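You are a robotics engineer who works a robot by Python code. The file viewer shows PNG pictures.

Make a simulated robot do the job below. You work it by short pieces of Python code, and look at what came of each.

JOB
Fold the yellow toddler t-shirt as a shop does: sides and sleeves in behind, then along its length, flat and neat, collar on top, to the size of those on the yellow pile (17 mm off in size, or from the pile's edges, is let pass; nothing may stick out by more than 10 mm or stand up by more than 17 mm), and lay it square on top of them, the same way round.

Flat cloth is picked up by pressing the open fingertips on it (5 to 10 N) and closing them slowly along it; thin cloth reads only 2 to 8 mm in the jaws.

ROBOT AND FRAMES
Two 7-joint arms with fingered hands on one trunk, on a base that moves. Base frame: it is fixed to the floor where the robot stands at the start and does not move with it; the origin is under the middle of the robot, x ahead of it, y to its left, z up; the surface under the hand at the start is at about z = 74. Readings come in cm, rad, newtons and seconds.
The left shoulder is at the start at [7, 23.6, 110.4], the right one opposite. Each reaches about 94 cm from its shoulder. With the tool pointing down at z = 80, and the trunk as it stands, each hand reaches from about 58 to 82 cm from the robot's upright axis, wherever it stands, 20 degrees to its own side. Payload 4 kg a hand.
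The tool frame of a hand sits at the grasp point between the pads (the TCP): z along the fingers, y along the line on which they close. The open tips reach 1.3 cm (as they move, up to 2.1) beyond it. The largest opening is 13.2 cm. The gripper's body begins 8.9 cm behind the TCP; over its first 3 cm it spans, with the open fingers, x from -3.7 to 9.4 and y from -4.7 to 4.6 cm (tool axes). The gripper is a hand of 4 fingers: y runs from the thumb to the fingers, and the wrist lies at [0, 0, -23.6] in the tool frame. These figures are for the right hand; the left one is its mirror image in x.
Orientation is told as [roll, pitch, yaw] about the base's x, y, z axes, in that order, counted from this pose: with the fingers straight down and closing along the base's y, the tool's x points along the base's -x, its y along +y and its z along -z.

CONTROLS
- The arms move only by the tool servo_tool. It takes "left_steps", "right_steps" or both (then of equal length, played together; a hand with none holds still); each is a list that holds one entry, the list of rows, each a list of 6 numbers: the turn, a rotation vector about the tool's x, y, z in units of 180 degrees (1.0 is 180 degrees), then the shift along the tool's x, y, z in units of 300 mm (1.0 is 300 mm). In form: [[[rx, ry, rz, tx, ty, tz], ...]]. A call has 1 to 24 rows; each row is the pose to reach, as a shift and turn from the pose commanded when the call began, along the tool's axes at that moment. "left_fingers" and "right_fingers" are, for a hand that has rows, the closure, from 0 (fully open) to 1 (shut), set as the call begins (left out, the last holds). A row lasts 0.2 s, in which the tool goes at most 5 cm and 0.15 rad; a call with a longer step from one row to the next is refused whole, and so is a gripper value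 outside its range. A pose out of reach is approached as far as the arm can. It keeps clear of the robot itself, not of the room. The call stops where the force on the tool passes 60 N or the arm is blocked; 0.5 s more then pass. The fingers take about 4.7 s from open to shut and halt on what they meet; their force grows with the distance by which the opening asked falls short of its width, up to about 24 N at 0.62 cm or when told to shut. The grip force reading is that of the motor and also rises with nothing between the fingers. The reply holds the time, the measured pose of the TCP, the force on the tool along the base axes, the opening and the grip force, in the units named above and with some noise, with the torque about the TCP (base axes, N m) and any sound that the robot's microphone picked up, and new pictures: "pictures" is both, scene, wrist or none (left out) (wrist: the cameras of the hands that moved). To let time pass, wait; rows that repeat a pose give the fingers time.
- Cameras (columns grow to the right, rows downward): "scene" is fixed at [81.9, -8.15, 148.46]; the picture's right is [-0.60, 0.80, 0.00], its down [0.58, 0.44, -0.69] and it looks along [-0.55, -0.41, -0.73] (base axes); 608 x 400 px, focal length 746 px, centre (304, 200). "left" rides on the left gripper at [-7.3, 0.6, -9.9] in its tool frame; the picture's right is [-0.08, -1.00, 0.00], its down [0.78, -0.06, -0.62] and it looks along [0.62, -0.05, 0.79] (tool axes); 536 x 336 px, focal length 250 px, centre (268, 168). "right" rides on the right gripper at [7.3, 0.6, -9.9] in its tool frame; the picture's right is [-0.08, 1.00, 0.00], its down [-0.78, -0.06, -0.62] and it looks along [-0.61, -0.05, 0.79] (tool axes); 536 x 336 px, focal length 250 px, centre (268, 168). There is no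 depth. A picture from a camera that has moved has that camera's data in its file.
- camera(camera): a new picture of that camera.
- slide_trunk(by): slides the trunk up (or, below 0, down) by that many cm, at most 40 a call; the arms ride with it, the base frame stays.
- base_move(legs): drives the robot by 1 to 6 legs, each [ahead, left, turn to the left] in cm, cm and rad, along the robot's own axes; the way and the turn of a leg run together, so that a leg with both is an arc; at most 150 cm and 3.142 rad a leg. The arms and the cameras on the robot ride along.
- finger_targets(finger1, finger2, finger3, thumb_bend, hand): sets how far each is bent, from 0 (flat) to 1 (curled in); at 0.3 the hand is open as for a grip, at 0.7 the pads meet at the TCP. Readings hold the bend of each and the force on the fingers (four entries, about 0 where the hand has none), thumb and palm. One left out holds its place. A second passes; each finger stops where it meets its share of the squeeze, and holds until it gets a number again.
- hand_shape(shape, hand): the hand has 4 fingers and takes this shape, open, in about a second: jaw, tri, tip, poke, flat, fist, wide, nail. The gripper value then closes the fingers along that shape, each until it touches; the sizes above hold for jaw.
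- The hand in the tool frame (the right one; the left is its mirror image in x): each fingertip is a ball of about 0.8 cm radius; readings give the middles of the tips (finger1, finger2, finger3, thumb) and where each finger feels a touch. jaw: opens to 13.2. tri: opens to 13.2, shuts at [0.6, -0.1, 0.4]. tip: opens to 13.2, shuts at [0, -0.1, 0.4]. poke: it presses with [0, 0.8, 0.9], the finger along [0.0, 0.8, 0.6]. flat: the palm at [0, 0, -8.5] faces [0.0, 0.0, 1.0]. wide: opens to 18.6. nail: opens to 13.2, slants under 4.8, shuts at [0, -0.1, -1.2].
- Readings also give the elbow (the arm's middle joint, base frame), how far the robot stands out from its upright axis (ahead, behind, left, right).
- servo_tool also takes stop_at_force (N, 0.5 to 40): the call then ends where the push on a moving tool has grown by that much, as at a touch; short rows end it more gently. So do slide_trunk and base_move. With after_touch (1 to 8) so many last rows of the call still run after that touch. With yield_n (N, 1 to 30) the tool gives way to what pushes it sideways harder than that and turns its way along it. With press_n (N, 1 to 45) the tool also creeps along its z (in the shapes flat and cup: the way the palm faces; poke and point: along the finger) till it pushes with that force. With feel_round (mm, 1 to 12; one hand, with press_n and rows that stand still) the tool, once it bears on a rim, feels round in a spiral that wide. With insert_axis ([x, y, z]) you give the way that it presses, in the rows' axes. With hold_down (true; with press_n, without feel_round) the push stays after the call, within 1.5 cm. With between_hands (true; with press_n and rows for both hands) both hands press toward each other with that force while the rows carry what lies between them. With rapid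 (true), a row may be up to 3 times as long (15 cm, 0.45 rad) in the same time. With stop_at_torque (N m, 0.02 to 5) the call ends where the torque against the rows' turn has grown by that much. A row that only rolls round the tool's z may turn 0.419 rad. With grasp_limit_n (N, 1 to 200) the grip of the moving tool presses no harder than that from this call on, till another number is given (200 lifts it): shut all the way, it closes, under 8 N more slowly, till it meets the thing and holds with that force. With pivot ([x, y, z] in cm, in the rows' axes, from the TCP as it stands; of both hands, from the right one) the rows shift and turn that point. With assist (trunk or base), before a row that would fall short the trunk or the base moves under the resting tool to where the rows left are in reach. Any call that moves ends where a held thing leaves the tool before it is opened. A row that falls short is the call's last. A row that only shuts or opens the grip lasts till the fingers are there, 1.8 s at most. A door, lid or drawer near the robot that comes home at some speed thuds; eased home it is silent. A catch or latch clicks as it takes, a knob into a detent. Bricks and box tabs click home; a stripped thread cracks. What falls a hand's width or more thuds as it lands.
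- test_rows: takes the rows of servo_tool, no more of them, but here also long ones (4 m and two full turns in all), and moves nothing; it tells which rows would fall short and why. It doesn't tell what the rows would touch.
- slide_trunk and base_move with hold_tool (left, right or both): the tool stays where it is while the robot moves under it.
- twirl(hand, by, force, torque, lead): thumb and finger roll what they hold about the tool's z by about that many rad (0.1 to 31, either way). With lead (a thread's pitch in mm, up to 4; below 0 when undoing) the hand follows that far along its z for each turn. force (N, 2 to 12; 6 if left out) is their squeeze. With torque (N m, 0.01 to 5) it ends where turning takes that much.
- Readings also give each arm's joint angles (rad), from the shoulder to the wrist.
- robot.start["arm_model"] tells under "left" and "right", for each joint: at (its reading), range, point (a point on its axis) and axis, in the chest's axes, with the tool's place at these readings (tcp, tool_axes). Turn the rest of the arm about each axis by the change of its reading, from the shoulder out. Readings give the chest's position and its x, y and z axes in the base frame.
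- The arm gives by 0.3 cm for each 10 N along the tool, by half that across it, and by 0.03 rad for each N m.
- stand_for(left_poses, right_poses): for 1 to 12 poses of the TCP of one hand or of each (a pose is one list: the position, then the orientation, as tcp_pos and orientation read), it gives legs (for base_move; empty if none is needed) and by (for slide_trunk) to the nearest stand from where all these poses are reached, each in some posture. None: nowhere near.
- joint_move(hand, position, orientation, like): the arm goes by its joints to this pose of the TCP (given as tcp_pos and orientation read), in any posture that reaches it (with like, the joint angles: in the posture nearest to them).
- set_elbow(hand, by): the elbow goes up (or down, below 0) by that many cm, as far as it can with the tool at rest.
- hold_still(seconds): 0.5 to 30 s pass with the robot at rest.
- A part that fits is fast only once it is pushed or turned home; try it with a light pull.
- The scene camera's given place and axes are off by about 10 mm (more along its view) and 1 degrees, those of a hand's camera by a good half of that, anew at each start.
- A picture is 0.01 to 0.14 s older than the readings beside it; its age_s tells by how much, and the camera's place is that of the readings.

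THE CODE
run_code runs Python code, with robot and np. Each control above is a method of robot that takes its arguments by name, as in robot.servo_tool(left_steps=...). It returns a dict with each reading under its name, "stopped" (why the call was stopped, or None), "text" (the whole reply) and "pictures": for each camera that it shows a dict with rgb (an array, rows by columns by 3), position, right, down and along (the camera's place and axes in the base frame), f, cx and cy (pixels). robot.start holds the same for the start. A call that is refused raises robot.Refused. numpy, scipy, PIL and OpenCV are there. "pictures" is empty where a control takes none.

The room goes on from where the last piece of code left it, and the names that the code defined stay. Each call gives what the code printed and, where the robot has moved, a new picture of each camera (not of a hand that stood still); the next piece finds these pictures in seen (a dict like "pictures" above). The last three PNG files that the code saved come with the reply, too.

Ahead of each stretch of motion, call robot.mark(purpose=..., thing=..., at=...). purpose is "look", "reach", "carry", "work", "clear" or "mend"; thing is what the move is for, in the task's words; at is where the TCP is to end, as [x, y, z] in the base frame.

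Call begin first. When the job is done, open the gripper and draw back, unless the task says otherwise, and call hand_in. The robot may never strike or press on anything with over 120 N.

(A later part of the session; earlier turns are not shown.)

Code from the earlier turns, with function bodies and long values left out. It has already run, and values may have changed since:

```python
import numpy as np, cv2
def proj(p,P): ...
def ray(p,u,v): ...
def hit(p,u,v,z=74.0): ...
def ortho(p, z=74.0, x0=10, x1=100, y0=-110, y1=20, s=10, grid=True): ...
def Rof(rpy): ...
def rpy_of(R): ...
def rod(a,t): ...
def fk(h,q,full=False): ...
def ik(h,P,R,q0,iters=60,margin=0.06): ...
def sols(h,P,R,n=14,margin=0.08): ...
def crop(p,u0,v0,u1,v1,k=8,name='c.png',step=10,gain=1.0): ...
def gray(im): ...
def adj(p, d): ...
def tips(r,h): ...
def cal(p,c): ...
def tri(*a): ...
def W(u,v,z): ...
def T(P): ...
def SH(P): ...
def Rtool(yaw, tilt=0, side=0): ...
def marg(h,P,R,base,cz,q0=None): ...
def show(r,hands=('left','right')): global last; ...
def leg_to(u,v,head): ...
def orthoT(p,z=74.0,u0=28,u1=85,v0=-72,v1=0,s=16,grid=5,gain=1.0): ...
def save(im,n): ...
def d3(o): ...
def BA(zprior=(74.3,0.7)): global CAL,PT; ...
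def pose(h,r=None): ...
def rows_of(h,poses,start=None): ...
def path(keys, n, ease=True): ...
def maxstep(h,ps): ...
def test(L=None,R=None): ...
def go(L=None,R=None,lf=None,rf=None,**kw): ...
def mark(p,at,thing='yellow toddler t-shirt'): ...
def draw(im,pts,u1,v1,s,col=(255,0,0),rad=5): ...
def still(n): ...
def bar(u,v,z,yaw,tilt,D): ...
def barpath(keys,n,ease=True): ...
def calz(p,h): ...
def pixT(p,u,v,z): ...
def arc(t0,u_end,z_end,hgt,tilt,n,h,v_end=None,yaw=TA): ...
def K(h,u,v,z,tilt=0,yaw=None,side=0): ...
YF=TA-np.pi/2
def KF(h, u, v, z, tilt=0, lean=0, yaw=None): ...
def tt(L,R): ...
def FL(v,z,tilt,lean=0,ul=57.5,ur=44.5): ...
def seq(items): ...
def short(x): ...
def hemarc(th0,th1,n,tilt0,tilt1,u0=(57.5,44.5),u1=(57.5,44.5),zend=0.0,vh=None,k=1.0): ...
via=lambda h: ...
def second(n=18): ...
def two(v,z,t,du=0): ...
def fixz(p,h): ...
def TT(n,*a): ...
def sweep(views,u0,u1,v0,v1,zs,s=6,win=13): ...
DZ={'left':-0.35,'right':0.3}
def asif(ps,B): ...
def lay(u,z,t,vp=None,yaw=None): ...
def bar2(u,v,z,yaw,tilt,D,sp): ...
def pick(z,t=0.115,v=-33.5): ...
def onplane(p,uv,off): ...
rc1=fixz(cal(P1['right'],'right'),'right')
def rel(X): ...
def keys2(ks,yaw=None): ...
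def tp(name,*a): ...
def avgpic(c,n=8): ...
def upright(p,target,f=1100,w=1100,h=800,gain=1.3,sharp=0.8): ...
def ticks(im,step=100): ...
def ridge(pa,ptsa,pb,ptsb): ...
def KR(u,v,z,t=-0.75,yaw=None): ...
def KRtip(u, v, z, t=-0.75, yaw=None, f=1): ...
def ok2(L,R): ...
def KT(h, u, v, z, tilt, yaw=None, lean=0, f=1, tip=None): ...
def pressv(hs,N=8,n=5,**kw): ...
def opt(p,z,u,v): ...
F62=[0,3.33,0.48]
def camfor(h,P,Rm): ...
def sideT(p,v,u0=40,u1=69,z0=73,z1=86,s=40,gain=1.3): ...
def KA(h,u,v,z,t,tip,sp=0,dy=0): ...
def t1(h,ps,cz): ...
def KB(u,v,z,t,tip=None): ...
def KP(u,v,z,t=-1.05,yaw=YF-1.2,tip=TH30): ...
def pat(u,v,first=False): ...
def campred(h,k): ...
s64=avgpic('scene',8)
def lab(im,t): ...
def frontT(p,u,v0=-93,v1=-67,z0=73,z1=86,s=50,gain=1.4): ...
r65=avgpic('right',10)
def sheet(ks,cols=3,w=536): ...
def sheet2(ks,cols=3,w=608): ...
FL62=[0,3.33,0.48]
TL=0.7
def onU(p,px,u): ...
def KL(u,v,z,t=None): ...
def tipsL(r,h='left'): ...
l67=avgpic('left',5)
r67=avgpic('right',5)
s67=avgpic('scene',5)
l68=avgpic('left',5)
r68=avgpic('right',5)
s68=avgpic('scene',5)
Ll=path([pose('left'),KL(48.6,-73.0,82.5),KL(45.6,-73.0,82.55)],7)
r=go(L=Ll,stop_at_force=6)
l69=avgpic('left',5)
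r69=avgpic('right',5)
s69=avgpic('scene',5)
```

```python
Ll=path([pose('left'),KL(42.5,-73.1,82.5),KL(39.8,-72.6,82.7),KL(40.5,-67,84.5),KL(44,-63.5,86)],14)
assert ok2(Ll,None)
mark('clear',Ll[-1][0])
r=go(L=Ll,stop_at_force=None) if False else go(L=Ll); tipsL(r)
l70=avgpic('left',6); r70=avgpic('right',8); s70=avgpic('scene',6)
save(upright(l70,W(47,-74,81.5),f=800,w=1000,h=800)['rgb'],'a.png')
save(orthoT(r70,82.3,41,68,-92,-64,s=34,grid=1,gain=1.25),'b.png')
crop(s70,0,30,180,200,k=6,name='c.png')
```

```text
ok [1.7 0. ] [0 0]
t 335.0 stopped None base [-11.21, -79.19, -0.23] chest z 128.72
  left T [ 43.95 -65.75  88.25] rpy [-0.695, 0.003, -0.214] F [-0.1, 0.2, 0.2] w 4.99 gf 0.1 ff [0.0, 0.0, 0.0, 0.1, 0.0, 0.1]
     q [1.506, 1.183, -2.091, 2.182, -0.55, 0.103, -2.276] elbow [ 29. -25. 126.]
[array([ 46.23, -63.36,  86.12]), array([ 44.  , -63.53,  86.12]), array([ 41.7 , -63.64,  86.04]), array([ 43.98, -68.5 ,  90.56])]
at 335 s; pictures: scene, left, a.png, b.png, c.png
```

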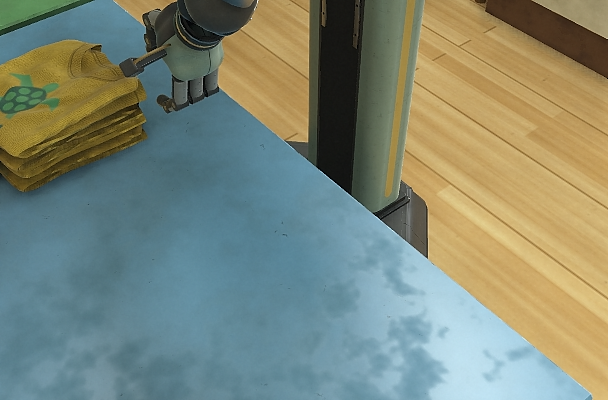

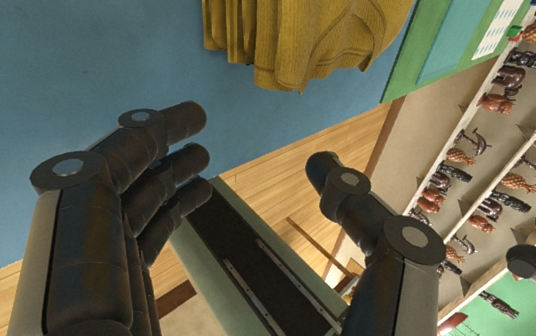

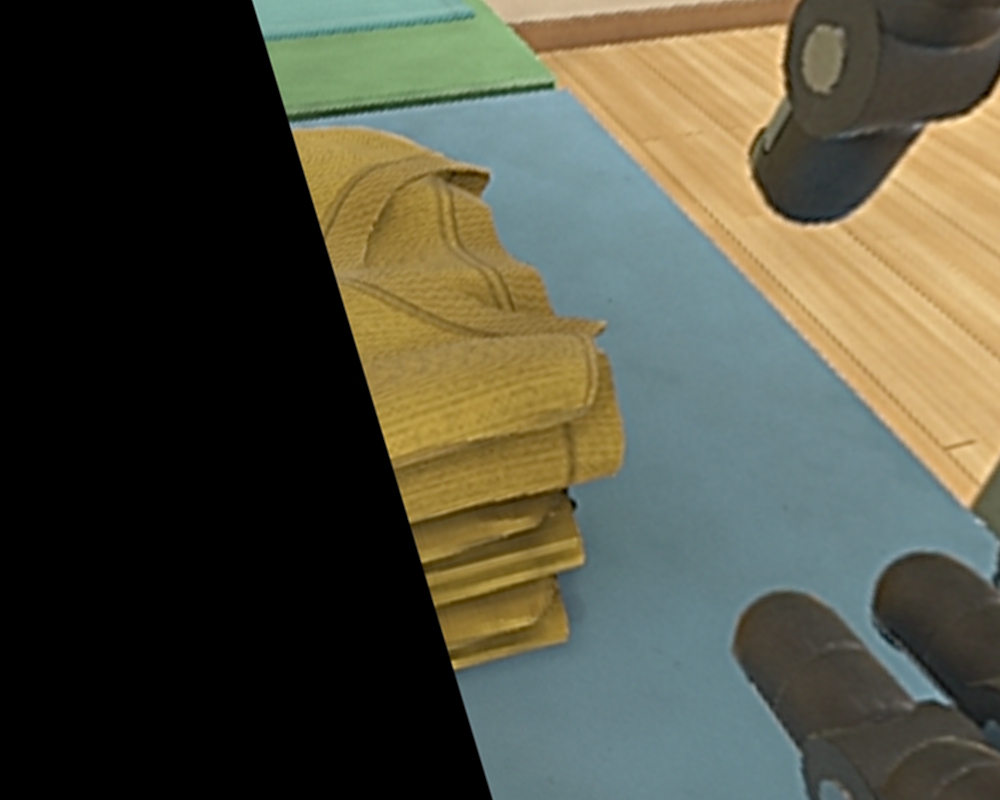

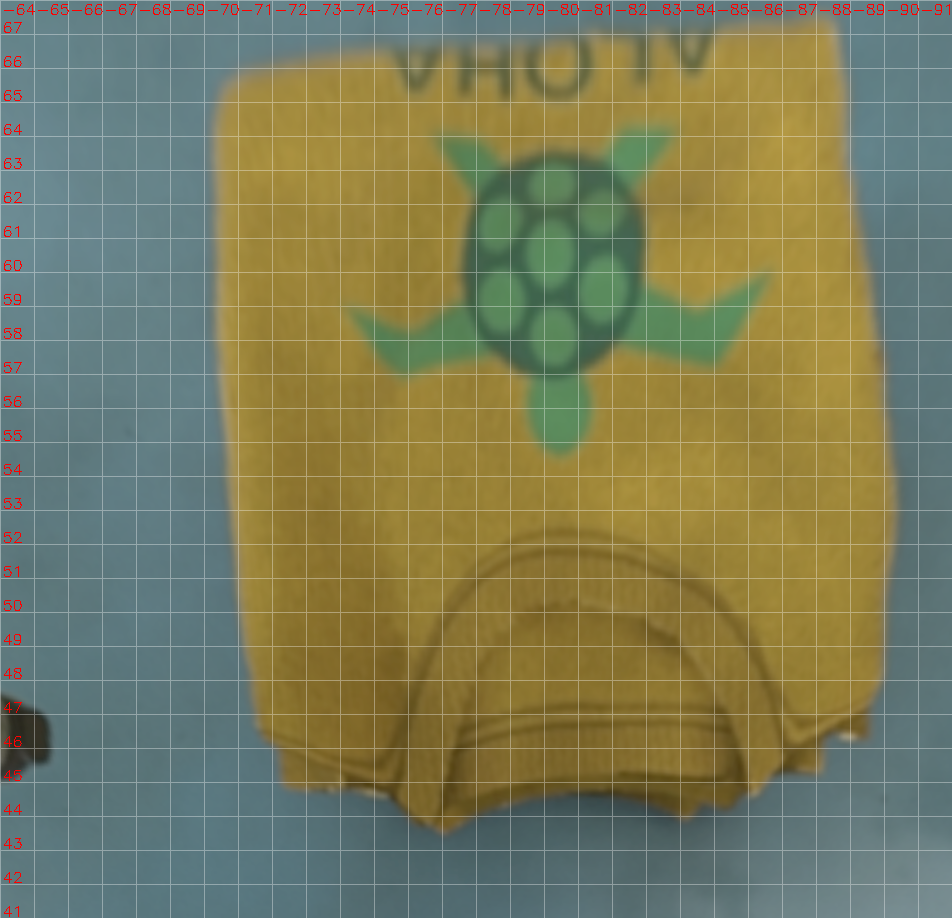

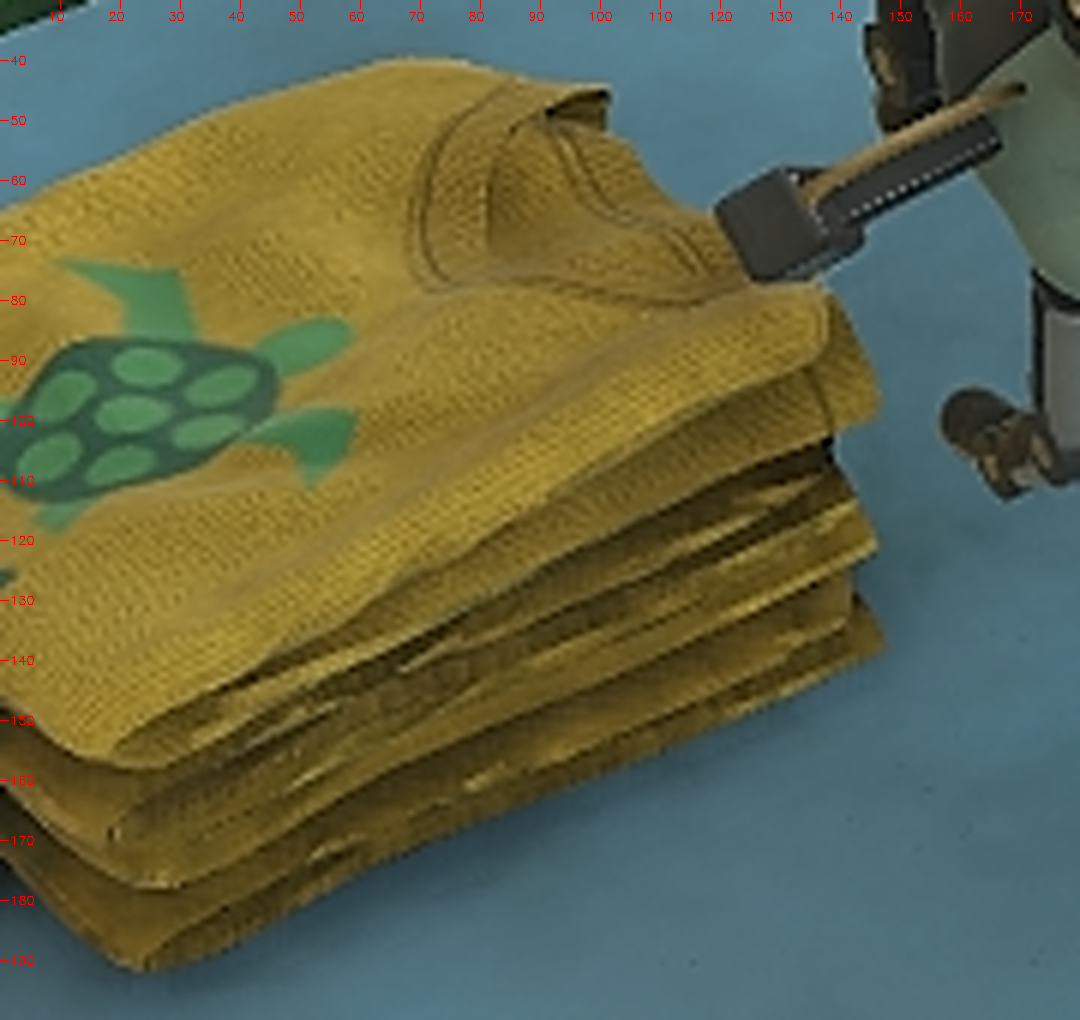

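```python
def outline(p,z,u0=40,u1=70,v0=-94,v1=-66,s=20):
    im=orthoT(p,z,u0,u1,v0,v1,s,grid=0).astype('f4')
    y=(im[...,0]-im[...,2])/(im.sum(2)+1)
    cx=y[int((u1-55)*s),int((v1+84)*s)-20:int((v1+84)*s)+20].mean()
    bg=np.median(y[int((u1-55)*s)-20:int((u1-55)*s)+20,-15:])
    # linear mix threshold on R-B
    d=im[...,0]-im[...,2]; 
    res=[]
    for u in np.arange(46,66.1,1.0):
        row=d[int((u1-u)*s)-2:int((u1-u)*s)+3].mean(0); c=int((v1+80)*s)
        out=[]
        for sg in (-1,1):
            i=c
            while 0<i<len(row)-1 and row[i]>10: i+=sg
            hi=np.median(row[min(i-sg*16,i-sg*8):max(i-sg*16,i-sg*8)]); lo=row[np.clip(i+sg*8,0,len(row)-1)]; th=(hi+lo)/2
            j=i-sg*12
            while 0<j<len(row)-1 and row[j]>th: j+=sg
            fr=(row[j-sg]-th)/(row[j-sg]-row[j]+1e-6); x=j-sg+sg*fr+0.5
            out.append(v1-x/s)
        res.append((u,out[0],out[1]))
    return np.array(res)
A=outline(rc1,79.7); B=outline(r65,82.6); C=outline(r70,82.8)
for a,b,c in zip(A,B,C): print(a[0],'pile',a[1:].round(2),round(a[1]-a[2],2),' before',b[1:].round(2),round(b[1]-b[2],2),' now',c[1:].round(2),round(c[1]-c[2],2))
save(np.vstack([sideT(l70,-72.0,u0=40,u1=54,z0=77,z1=86,s=70)]),'a.png')
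save(np.vstack([sideT(s70,-71.5,u0=42,u1=68,z0=74,z1=86,s=44),sideT(s64,-70.7,u0=42,u1=68,z0=74,z1=86,s=44)]),'b.png')
print(T(l70['position']))
```

```text
46.0 pile [-71.4  -89.49] 18.09  before [-70.4  -88.09] 17.69  now [-72.15 -88.06] 15.9
47.0 pile [-71.28 -89.46] 18.18  before [-70.42 -89.43] 19.01  now [-71.68 -89.38] 17.7
48.0 pile [-71.24 -89.39] 18.15  before [-70.42 -89.8 ] 19.38  now [-71.55 -89.76] 18.21
49.0 pile [-71.2  -89.28] 18.08  before [-70.43 -89.86] 19.43  now [-71.35 -89.84] 18.48
50.0 pile [-71.13 -89.17] 18.04  before [-70.51 -89.9 ] 19.39  now [-71.23 -89.85] 18.61
51.0 pile [-71.06 -89.12] 18.06  before [-70.53 -89.99] 19.46  now [-71.14 -89.96] 18.82
52.0 pile [-71.   -89.01] 18.01  before [-70.51 -90.13] 19.62  now [-71.05 -90.12] 19.07
53.0 pile [-70.99 -88.93] 17.94  before [-70.52 -90.19] 19.67  now [-70.95 -90.15] 19.2
54.0 pile [-70.99 -88.82] 17.83  before [-70.47 -90.11] 19.64  now [-70.89 -90.06] 19.17
55.0 pile [-80.59 -79.51] -1.09  before [-83.58 -79.65] -3.93  now [-78.28 -79.69] 1.41
56.0 pile [-80.58 -79.56] -1.02  before [-350080.69     -79.53] -350001.16  now [-685080.69     -79.58] -685001.11
57.0 pile [-79.89 -79.44] -0.45  before [-80.84 -79.53] -1.32  now [-80.01 -79.44] -0.57
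58.0 pile [-80.56 -79.54] -1.02  before [-79.71 -79.6 ] -0.11  now [   -79.79 204920.62] -205000.42
59.0 pile [-81.05 -79.4 ] -1.65  before [-79.76 -79.47] -0.29  now [-80.62 -79.48] -1.15
60.0 pile [  -80.64 24920.62] -25001.27  before [-80.62 -79.6 ] -1.02  now [   -79.68 149920.62] -150000.3
61.0 pile [-80.87 -80.43] -0.43  before [  -80.49 57420.62] -57501.11  now [-80.61 -79.37] -1.25
62.0 pile [-80.03 -79.62] -0.41  before [   -79.67 154920.62] -155000.3  now [-79.76 -80.44] 0.68
63.0 pile [-70.72 -87.98] 17.27  before [-78.56 -81.77] 3.21  now [-78.47 -81.87] 3.4
64.0 pile [-70.63 -87.88] 17.25  before [-70.59 -88.74] 18.16  now [-70.55 -88.71] 18.16
65.0 pile [-70.84 -87.86] 17.02  before [-70.75 -88.72] 17.97  now [-70.83 -88.69] 17.86
66.0 pile [-80.41 -79.65] -0.76  before [-71.61 -88.57] 16.96  now [-76.18 -88.51] 12.33
[ 51.639 -58.995  96.195]
at 335 s; pictures: a.png, b.png
```

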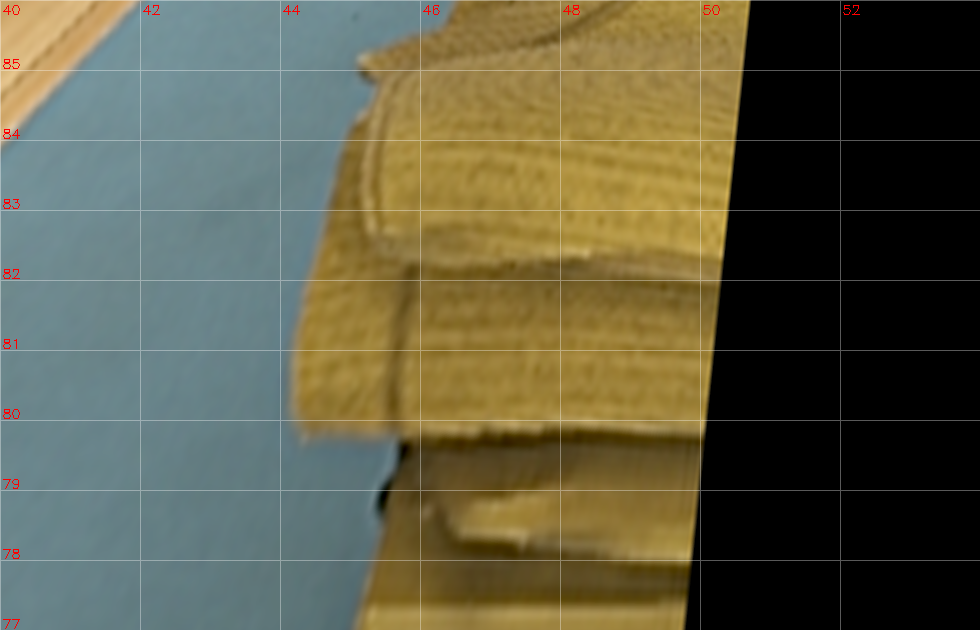

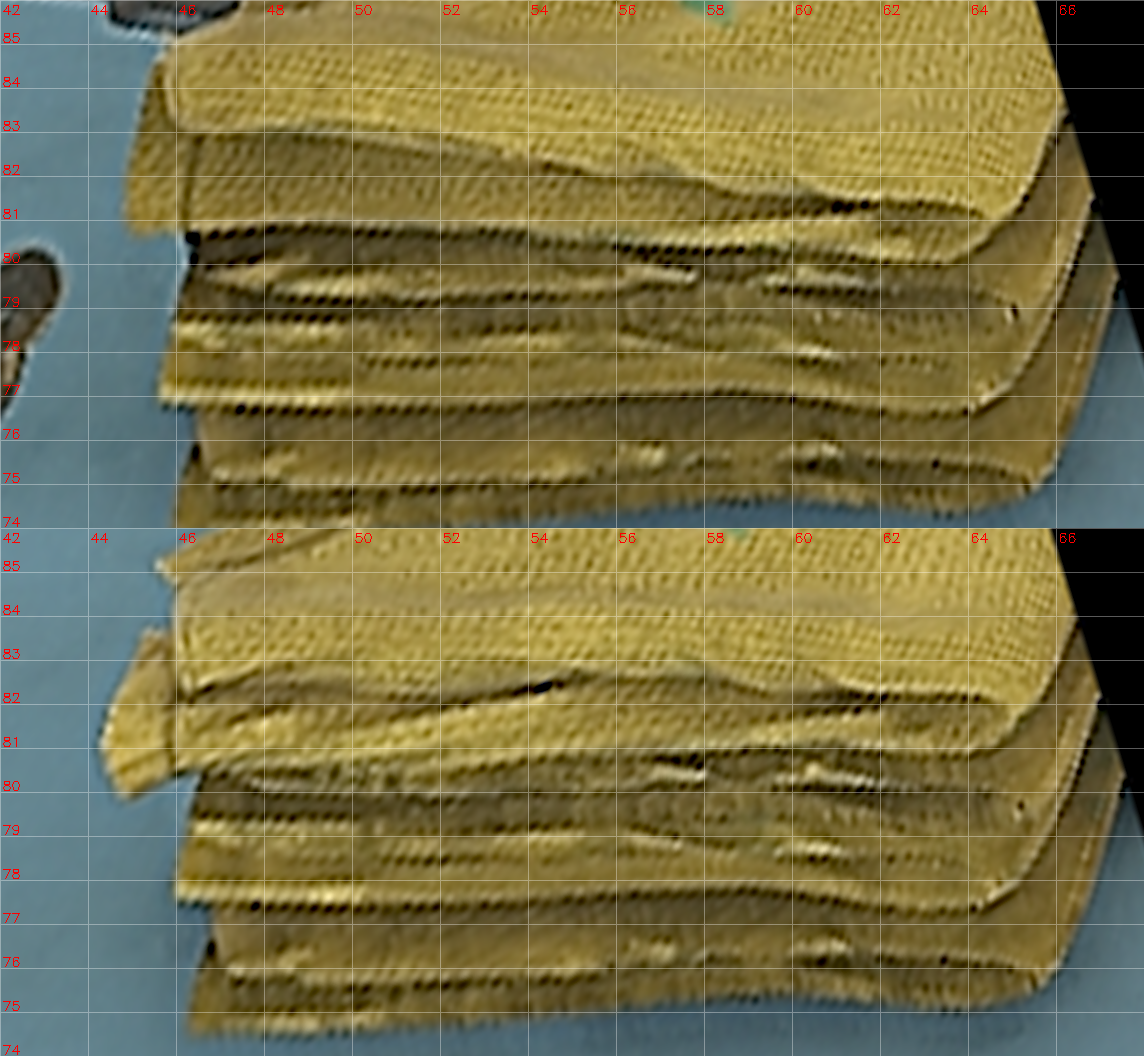

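```python
YM=YF+np.pi
def KRr(u,v,z,t=0.7,dy=0.0): return KT('right',u,v,z,t,yaw=YM+dy,tip=F62)
ka=KRr(55.5,-92.8,82.4,0.7,0.05)
k1=K('right',50,-88,97,0.1,YF+1.1)
k2=K('right',54,-94,91.5,0.45,YF+2.3)
Rr=path([pose('right'),k1,k2,ka],24,ease=False)
print(ok2(None,Rr))
for P,Rm in Rr[::3]+[Rr[-1]]:
    print(T(P).round(1),[T(P+Rm@np.array(t)).round(1) for t in ([0,7.4,0.5],[0,-7.6,0.4],[0,3.33,0.48],[0,-3.4,0.4])], T(P+Rm@np.array([7.3,0.6,-9.9])).round(1))
print(ok2(None,path([pose('right'),k1,k2,ka],12)+path([ka,KRr(55.5,-87.5,81.9,0.7,0.05),KRr(46,-89.5,82.5),KRr(41,-92,83)],12)))
```

```text
['right hand would fall short: row 24 (row 24: joint 5, 7 at its end (1 is at the shoulder); short by 0.1 cm and'] [0 0] [1.45 0.14]
False
[ 45.6 -81.7  99.7] [array([ 44.6, -74.4,  99.1]), array([ 46.6, -89.3,  99.3]), array([ 45.2, -78.4,  99.2]), array([ 46.1, -85.1,  99.3])] [ 39. -82. 110.]
[ 47.6 -84.6  98.8] [array([ 43.8, -78.2,  98.1]), array([ 51.5, -91.1,  98.7]), array([ 45.9, -81.7,  98.2]), array([ 49.4, -87.5,  98.6])] [ 41.1 -87.3 108.9]
[ 49.4 -87.1  97.8] [array([ 43.4, -82.8,  96.7]), array([ 55.6, -91.6,  98. ]), array([ 46.7, -85.2,  97. ]), array([ 52.2, -89.1,  97.6])] [ 44.  -92.2 107.6]
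[ 51.  -89.6  96.4] [array([ 43.9, -87.9,  94.7]), array([ 58.3, -91.3,  97.3]), array([ 47.8, -88.8,  95.4]), array([ 54.3, -90.3,  96.6])] [ 47.1 -96.5 105.8]
[ 52.4 -92.2  94.7] [array([ 45.5, -93.2,  92.2]), array([ 59.7, -91. ,  96.5]), array([ 49.4, -92.6,  93.3]), array([ 55.7, -91.6,  95.3])] [  50.4 -100.4  103.7]
[ 53.6 -93.9  92.7] [array([ 48. , -97.3,  89.3]), array([ 59.7, -90.1,  95.3]), array([ 51.2, -95.4,  91. ]), array([ 56.4, -92.1,  93.7])] [  53.9 -102.6  101.4]
[ 54.5 -93.7  90.3] [array([ 50.9, -98.7,  86.3]), array([ 58.4, -88.2,  93.7]), array([ 52.9, -95.9,  88.3]), array([ 56.3, -91.1,  91.7])] [  57.5 -102.4   98.5]
[ 55.1 -92.3  87.4] [array([ 53.8, -97.8,  82.7]), array([ 56.6, -86. ,  91.5]), array([ 54.5, -94.6,  85.1]), array([ 55.8, -89.3,  89.1])] [  61.1 -100.    94.9]
[ 55.4 -90.6  85.2] [array([ 55.7, -95.9,  80.1]), array([ 55.1, -84.5,  89.8]), array([ 55.5, -92.8,  82.7]), array([ 55.2, -87.7,  87.1])] [ 63.  -97.   92.4]
['right hand would fall short: row 12, 13, 14, 15, 16, 17, 18, 19, 20, 21, 22, 23, 24 (row 12: joint 5, 7 at its'] [0 0] [2.75 0.33]
False
at 335 s; pictures: scene
```

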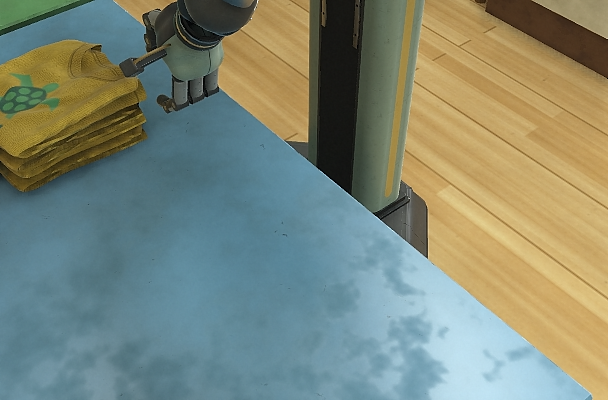

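```python
TH62=[-0.03,-3.42,0.35]
def KTh(u,v,z,t=-0.7): return KP(u,v,z,t,YF,TH62)
ka=KTh(56.0,-92.6,82.4)
k1=KF('right',51,-89,94,-0.35,-0.03)
Rr=path([pose('right'),k1,ka],14)
print(ok2(None,Rr))
for P,Rm in Rr[::3]+[Rr[-1]]:
    print(T(P).round(1),[T(P+Rm@np.array(t)).round(1) for t in ([0,7.4,0.5],[0,-7.6,0.4],[0,3.33,0.48],[0,-3.4,0.4])], T(P+Rm@np.array([7.3,0.6,-9.9])).round(1))
print(ok2(None,path([pose('right'),k1,ka],12)+path([ka,KTh(56,-87.5,81.9),KTh(46,-89.5,82.5),KTh(44,-92,83)],12)))
```

```text
ok [0 0] [1.79 0.06]
True
[ 45.6 -81.9  99.5] [array([ 45.5, -74.5,  99.3]), array([ 45.5, -89.4,  98.9]), array([ 45.5, -78.5,  99.1]), array([ 45.5, -85.2,  99. ])] [ 39.  -81.6 109.9]
[ 48.  -85.8  97.7] [array([ 48. , -78.4,  98.4]), array([ 47.9, -93.2,  96. ]), array([ 48. , -82.5,  97.8]), array([ 47.9, -89.1,  96.7])] [ 41.2 -86.9 107.9]
[ 50.7 -88.8  94.6] [array([ 50.8, -81.7,  96.6]), array([ 50.7, -95.9,  91.8]), array([ 50.8, -85.5,  95.3]), array([ 50.7, -91.9,  93.2])] [ 43.8 -91.5 104.4]
[ 53.3 -90.   90.6] [array([ 53.4, -83.3,  93.8]), array([ 53.3, -96.4,  86.5]), array([ 53.3, -86.9,  91.8]), array([ 53.3, -92.8,  88.6])] [ 46.2 -94.4  99.6]
[ 55.4 -90.3  86.3] [array([ 55.5, -84.1,  90.5]), array([ 55.4, -96. ,  81.4]), array([ 55.4, -87.4,  88. ]), array([ 55.4, -92.7,  83.9])] [ 48.2 -95.9  94.5]
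[ 56.  -90.2  85.2] [array([ 56. , -84.2,  89.6]), array([ 56. , -95.8,  80. ]), array([ 56. , -87.4,  86.9]), array([ 56. , -92.6,  82.7])] [ 48.7 -96.1  93.1]
ok [0 0] [2.37 0.07]
True
at 335 s; pictures: scene
```

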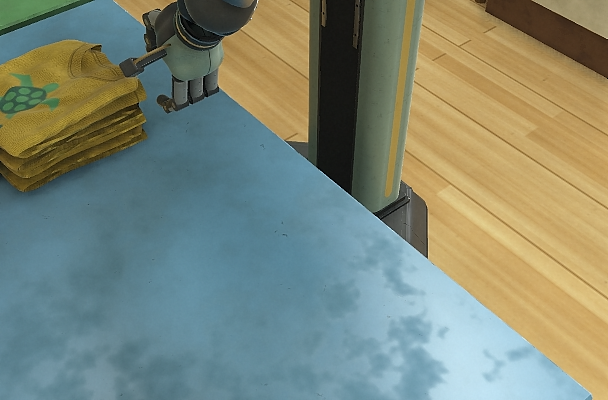

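```python
mark('mend',ka[0],thing='right side fold of the yellow t-shirt, bulging')
Rr=path([pose('right'),k1,ka],14)
r=go(R=Rr,rf=0.62); tipsL(r,'right')
r71=avgpic('right',6)
print(T(r71['position']))
save(upright(r71,W(56,-90,81.5),f=700,w=1000,h=800)['rgb'],'a.png')
save(np.hstack([lab(orthoT(r71,z,46,68,-95,-84,s=40,grid=1,gain=1.25),str(z)) for z in (79.6,81.3,82.5)]),'b.png')
```

```text
t 338.3 stopped None base [-11.21, -79.19, -0.23] chest z 128.74
  right T [ 55.95 -90.32  85.15] rpy [0.698, 0.002, -0.215] F [0.2, 0.3, 0.0] w 4.95 gf 0.2 ff [0.1, 0.0, 0.0, 0.0, 0.0, 0.0]
     q [1.452, 0.829, -2.023, 1.742, -0.51, 0.283, 0.904] elbow [  38. -128.  124.]
[array([ 53.62, -87.49,  86.62]), array([ 55.87, -87.43,  86.58]), array([ 58.24, -87.42,  86.57]), array([ 55.94, -92.71,  82.36])]
[ 49.101 -95.958  92.21 ]
at 338 s; pictures: scene, right, a.png, b.png
```

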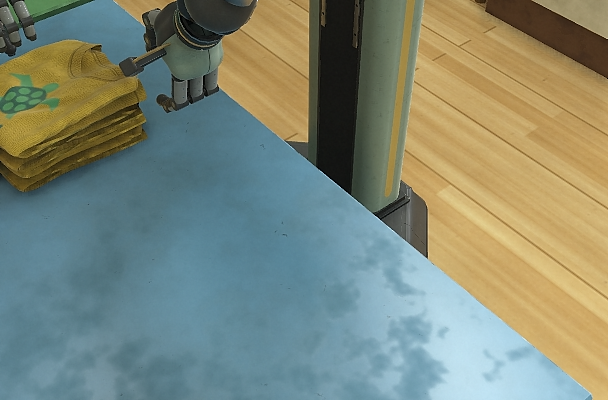

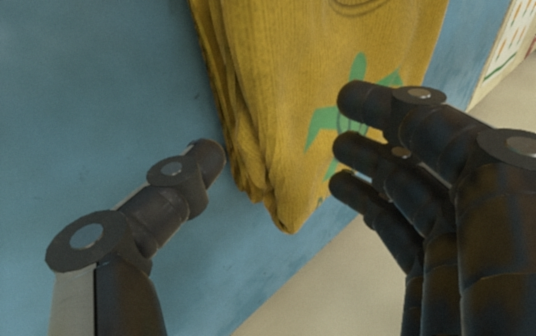

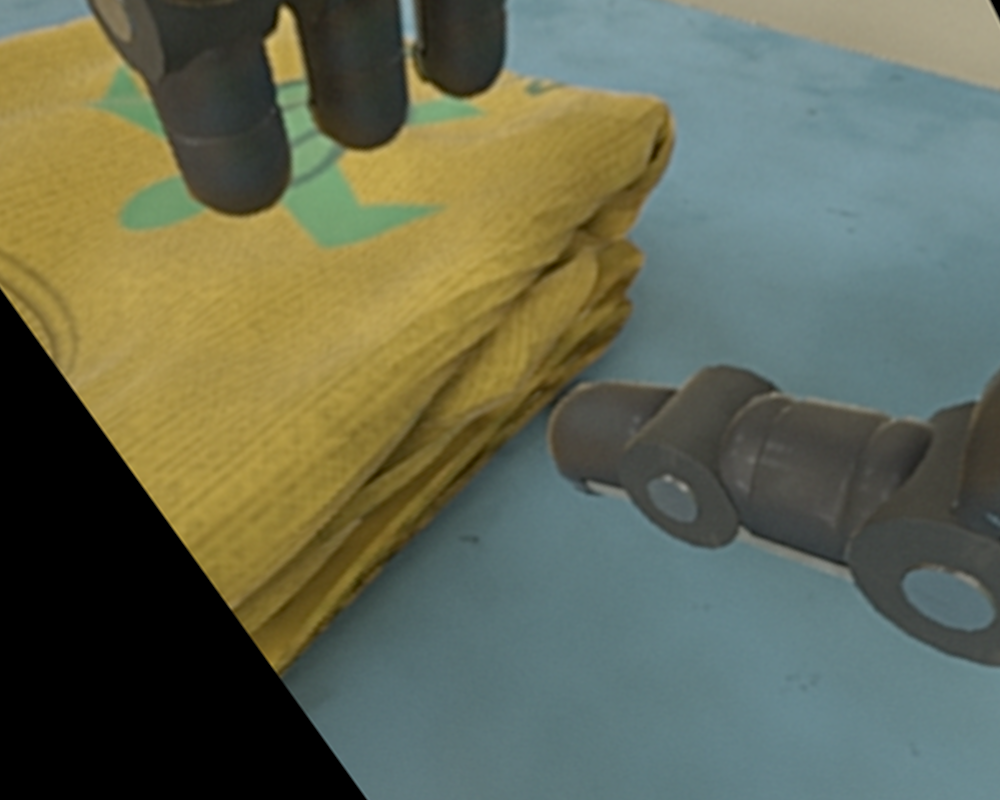

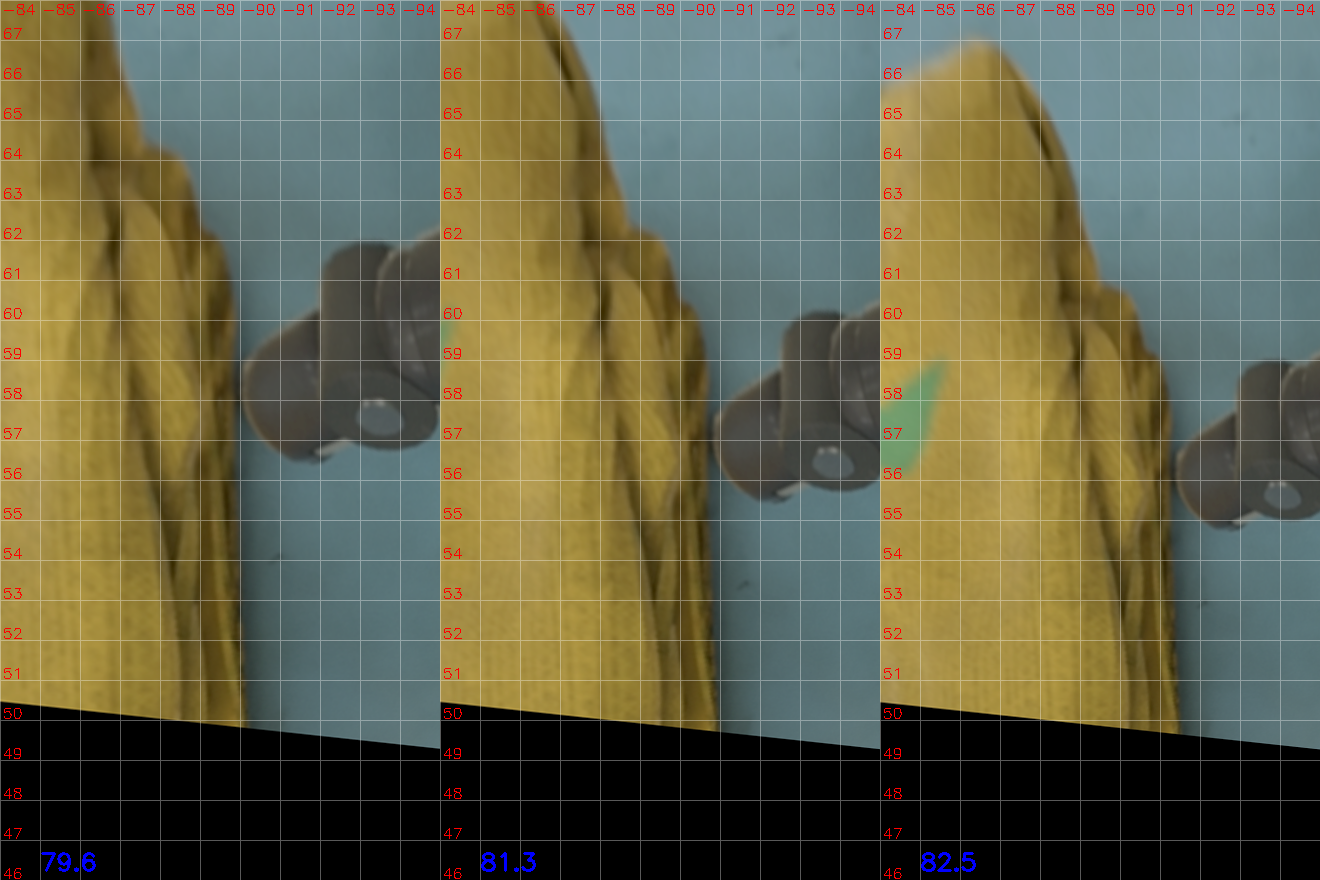

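```python
Rr=path([pose('right'),KTh(56,-90.9,82.1),KTh(56,-89.3,81.9),KTh(56,-88.0,81.9)],8)
assert ok2(None,Rr)
mark('mend',Rr[-1][0],thing='right side fold of the yellow t-shirt, tuck the flap in')
r=go(R=Rr,stop_at_force=5); tipsL(r,'right')
r72a=avgpic('right',4)
save(upright(r72a,W(56,-89,81.5),f=700,w=1000,h=800)['rgb'],'a.png')
save(np.hstack([lab(orthoT(r72a,z,48,68,-95,-84,s=40,grid=1,gain=1.25),str(z)) for z in (81.3,82.5)]),'b.png')
```

```text
ok [0 0] [0.71 0.  ]
t 340.8 stopped None base [-11.21, -79.19, -0.23] chest z 128.74
  right T [ 55.95 -85.56  84.66] rpy [0.697, 0.0, -0.214] F [0.3, 0.1, 0.7] w 4.95 gf 0.0 ff [0.0, 0.0, 0.1, 0.0, 0.1, 0.0]
     q [1.412, 0.733, -1.983, 1.731, -0.506, 0.211, 0.963] elbow [  40. -125.  123.]
[array([ 53.62, -82.73,  86.12]), array([ 55.87, -82.67,  86.09]), array([ 58.24, -82.66,  86.08]), array([ 55.96, -87.96,  81.87])]
at 341 s; pictures: scene, right, a.png, b.png
```

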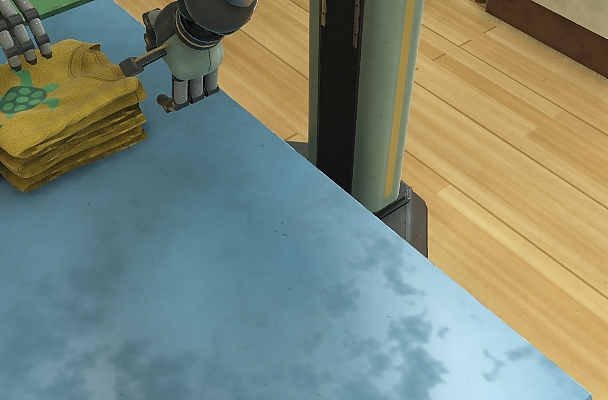

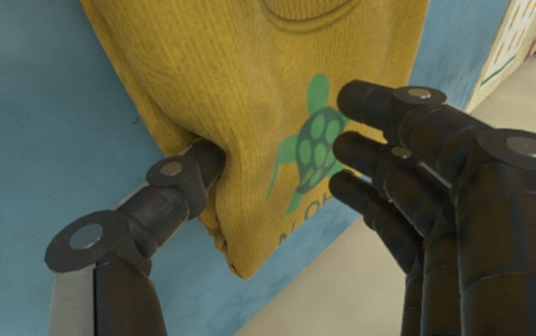

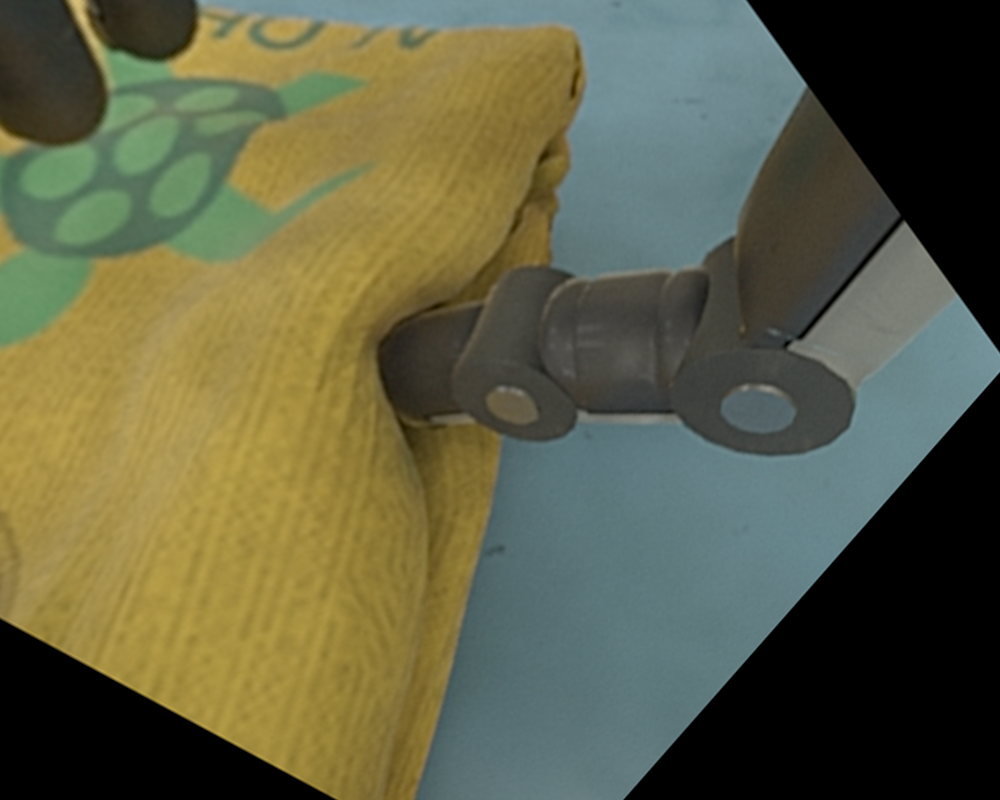

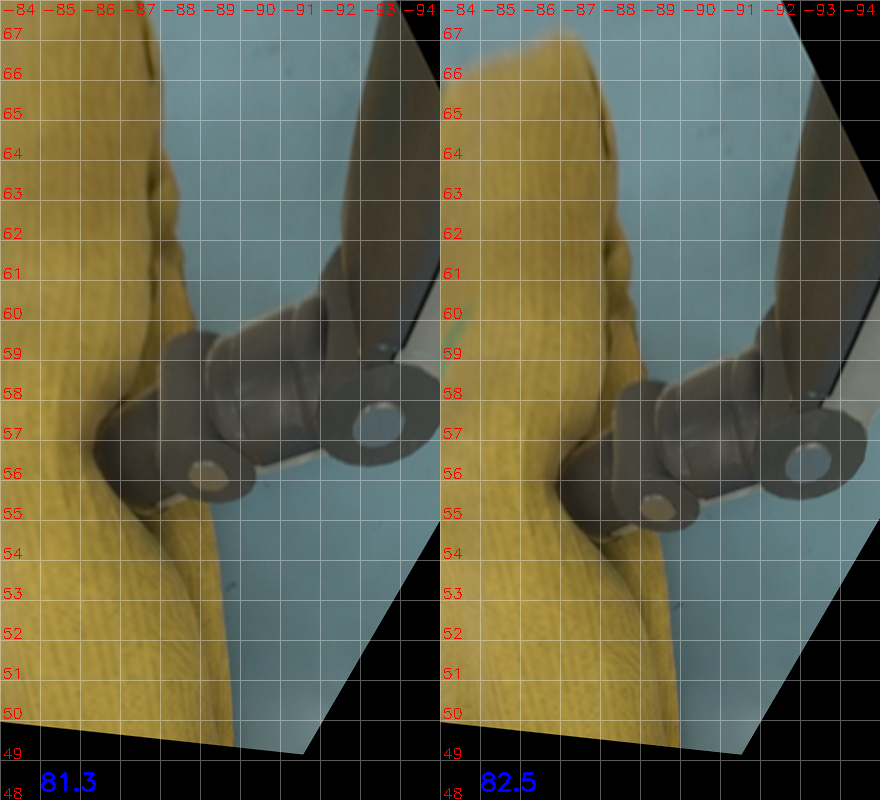

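```python
r=pressv(['right'],7,6)
Rr=path([pose('right'),KTh(56,-88.1,82.9),KTh(55.3,-90.5,84.2),KTh(53,-93.5,87.5,-0.45)],9)
assert ok2(None,Rr)
mark('clear',Rr[-1][0])
r=go(R=Rr); tipsL(r,'right')
r73=avgpic('right',6); s73=avgpic('scene',6); l73=avgpic('left',4)
print(T(r73['position']))
save(upright(r73,W(56,-87,81.5),f=800,w=1000,h=800)['rgb'],'a.png')
save(np.hstack([lab(orthoT(r73,z,46,68,-93,-80,s=40,grid=1,gain=1.25),str(z)) for z in (81.2,82.6)]),'b.png')
crop(s73,0,30,180,200,k=6,name='c.png')
```

```text
t 342.5 stopped None base [-11.21, -79.19, -0.23] chest z 128.72
  right T [ 56.01 -85.69  84.33] rpy [0.702, 0.0, -0.215] F [-0.8, -2.2, 7.2] w 4.88 gf 0.0 ff [0.1, 0.0, 0.0, 0.1, 0.0, 0.0]
     q [1.403, 0.731, -1.981, 1.719, -0.499, 0.218, 0.955] elbow [  40. -125.  123.]
   tips right [array([ 53.7, -82.9,  85.8]), array([ 55.9, -82.8,  85.8]), array([ 58.3, -82.8,  85.8]), array([ 56. , -88. ,  81.7])]
ok [0 0] [1.67 0.05]
t 344.9 stopped None base [-11.21, -79.19, -0.23] chest z 128.91
  right T [ 52.97 -90.47  89.34] rpy [0.454, -0.005, -0.215] F [0.3, 0.3, 0.3] w 5.03 gf 0.0 ff [0.0, 0.0, 0.1, 0.0, 0.0, 0.1]
     q [1.616, 0.794, -2.009, 1.957, -0.771, 0.079, 1.108] elbow [  39. -127.  129.]
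[array([ 50.64, -87.29,  90.06]), array([ 52.89, -87.25,  90.02]), array([ 55.26, -87.24,  90.03]), array([ 52.89, -93.56,  87.16])]
[ 46.07  -94.166  97.535]
at 345 s; pictures: scene, right, a.png, b.png, c.png
```

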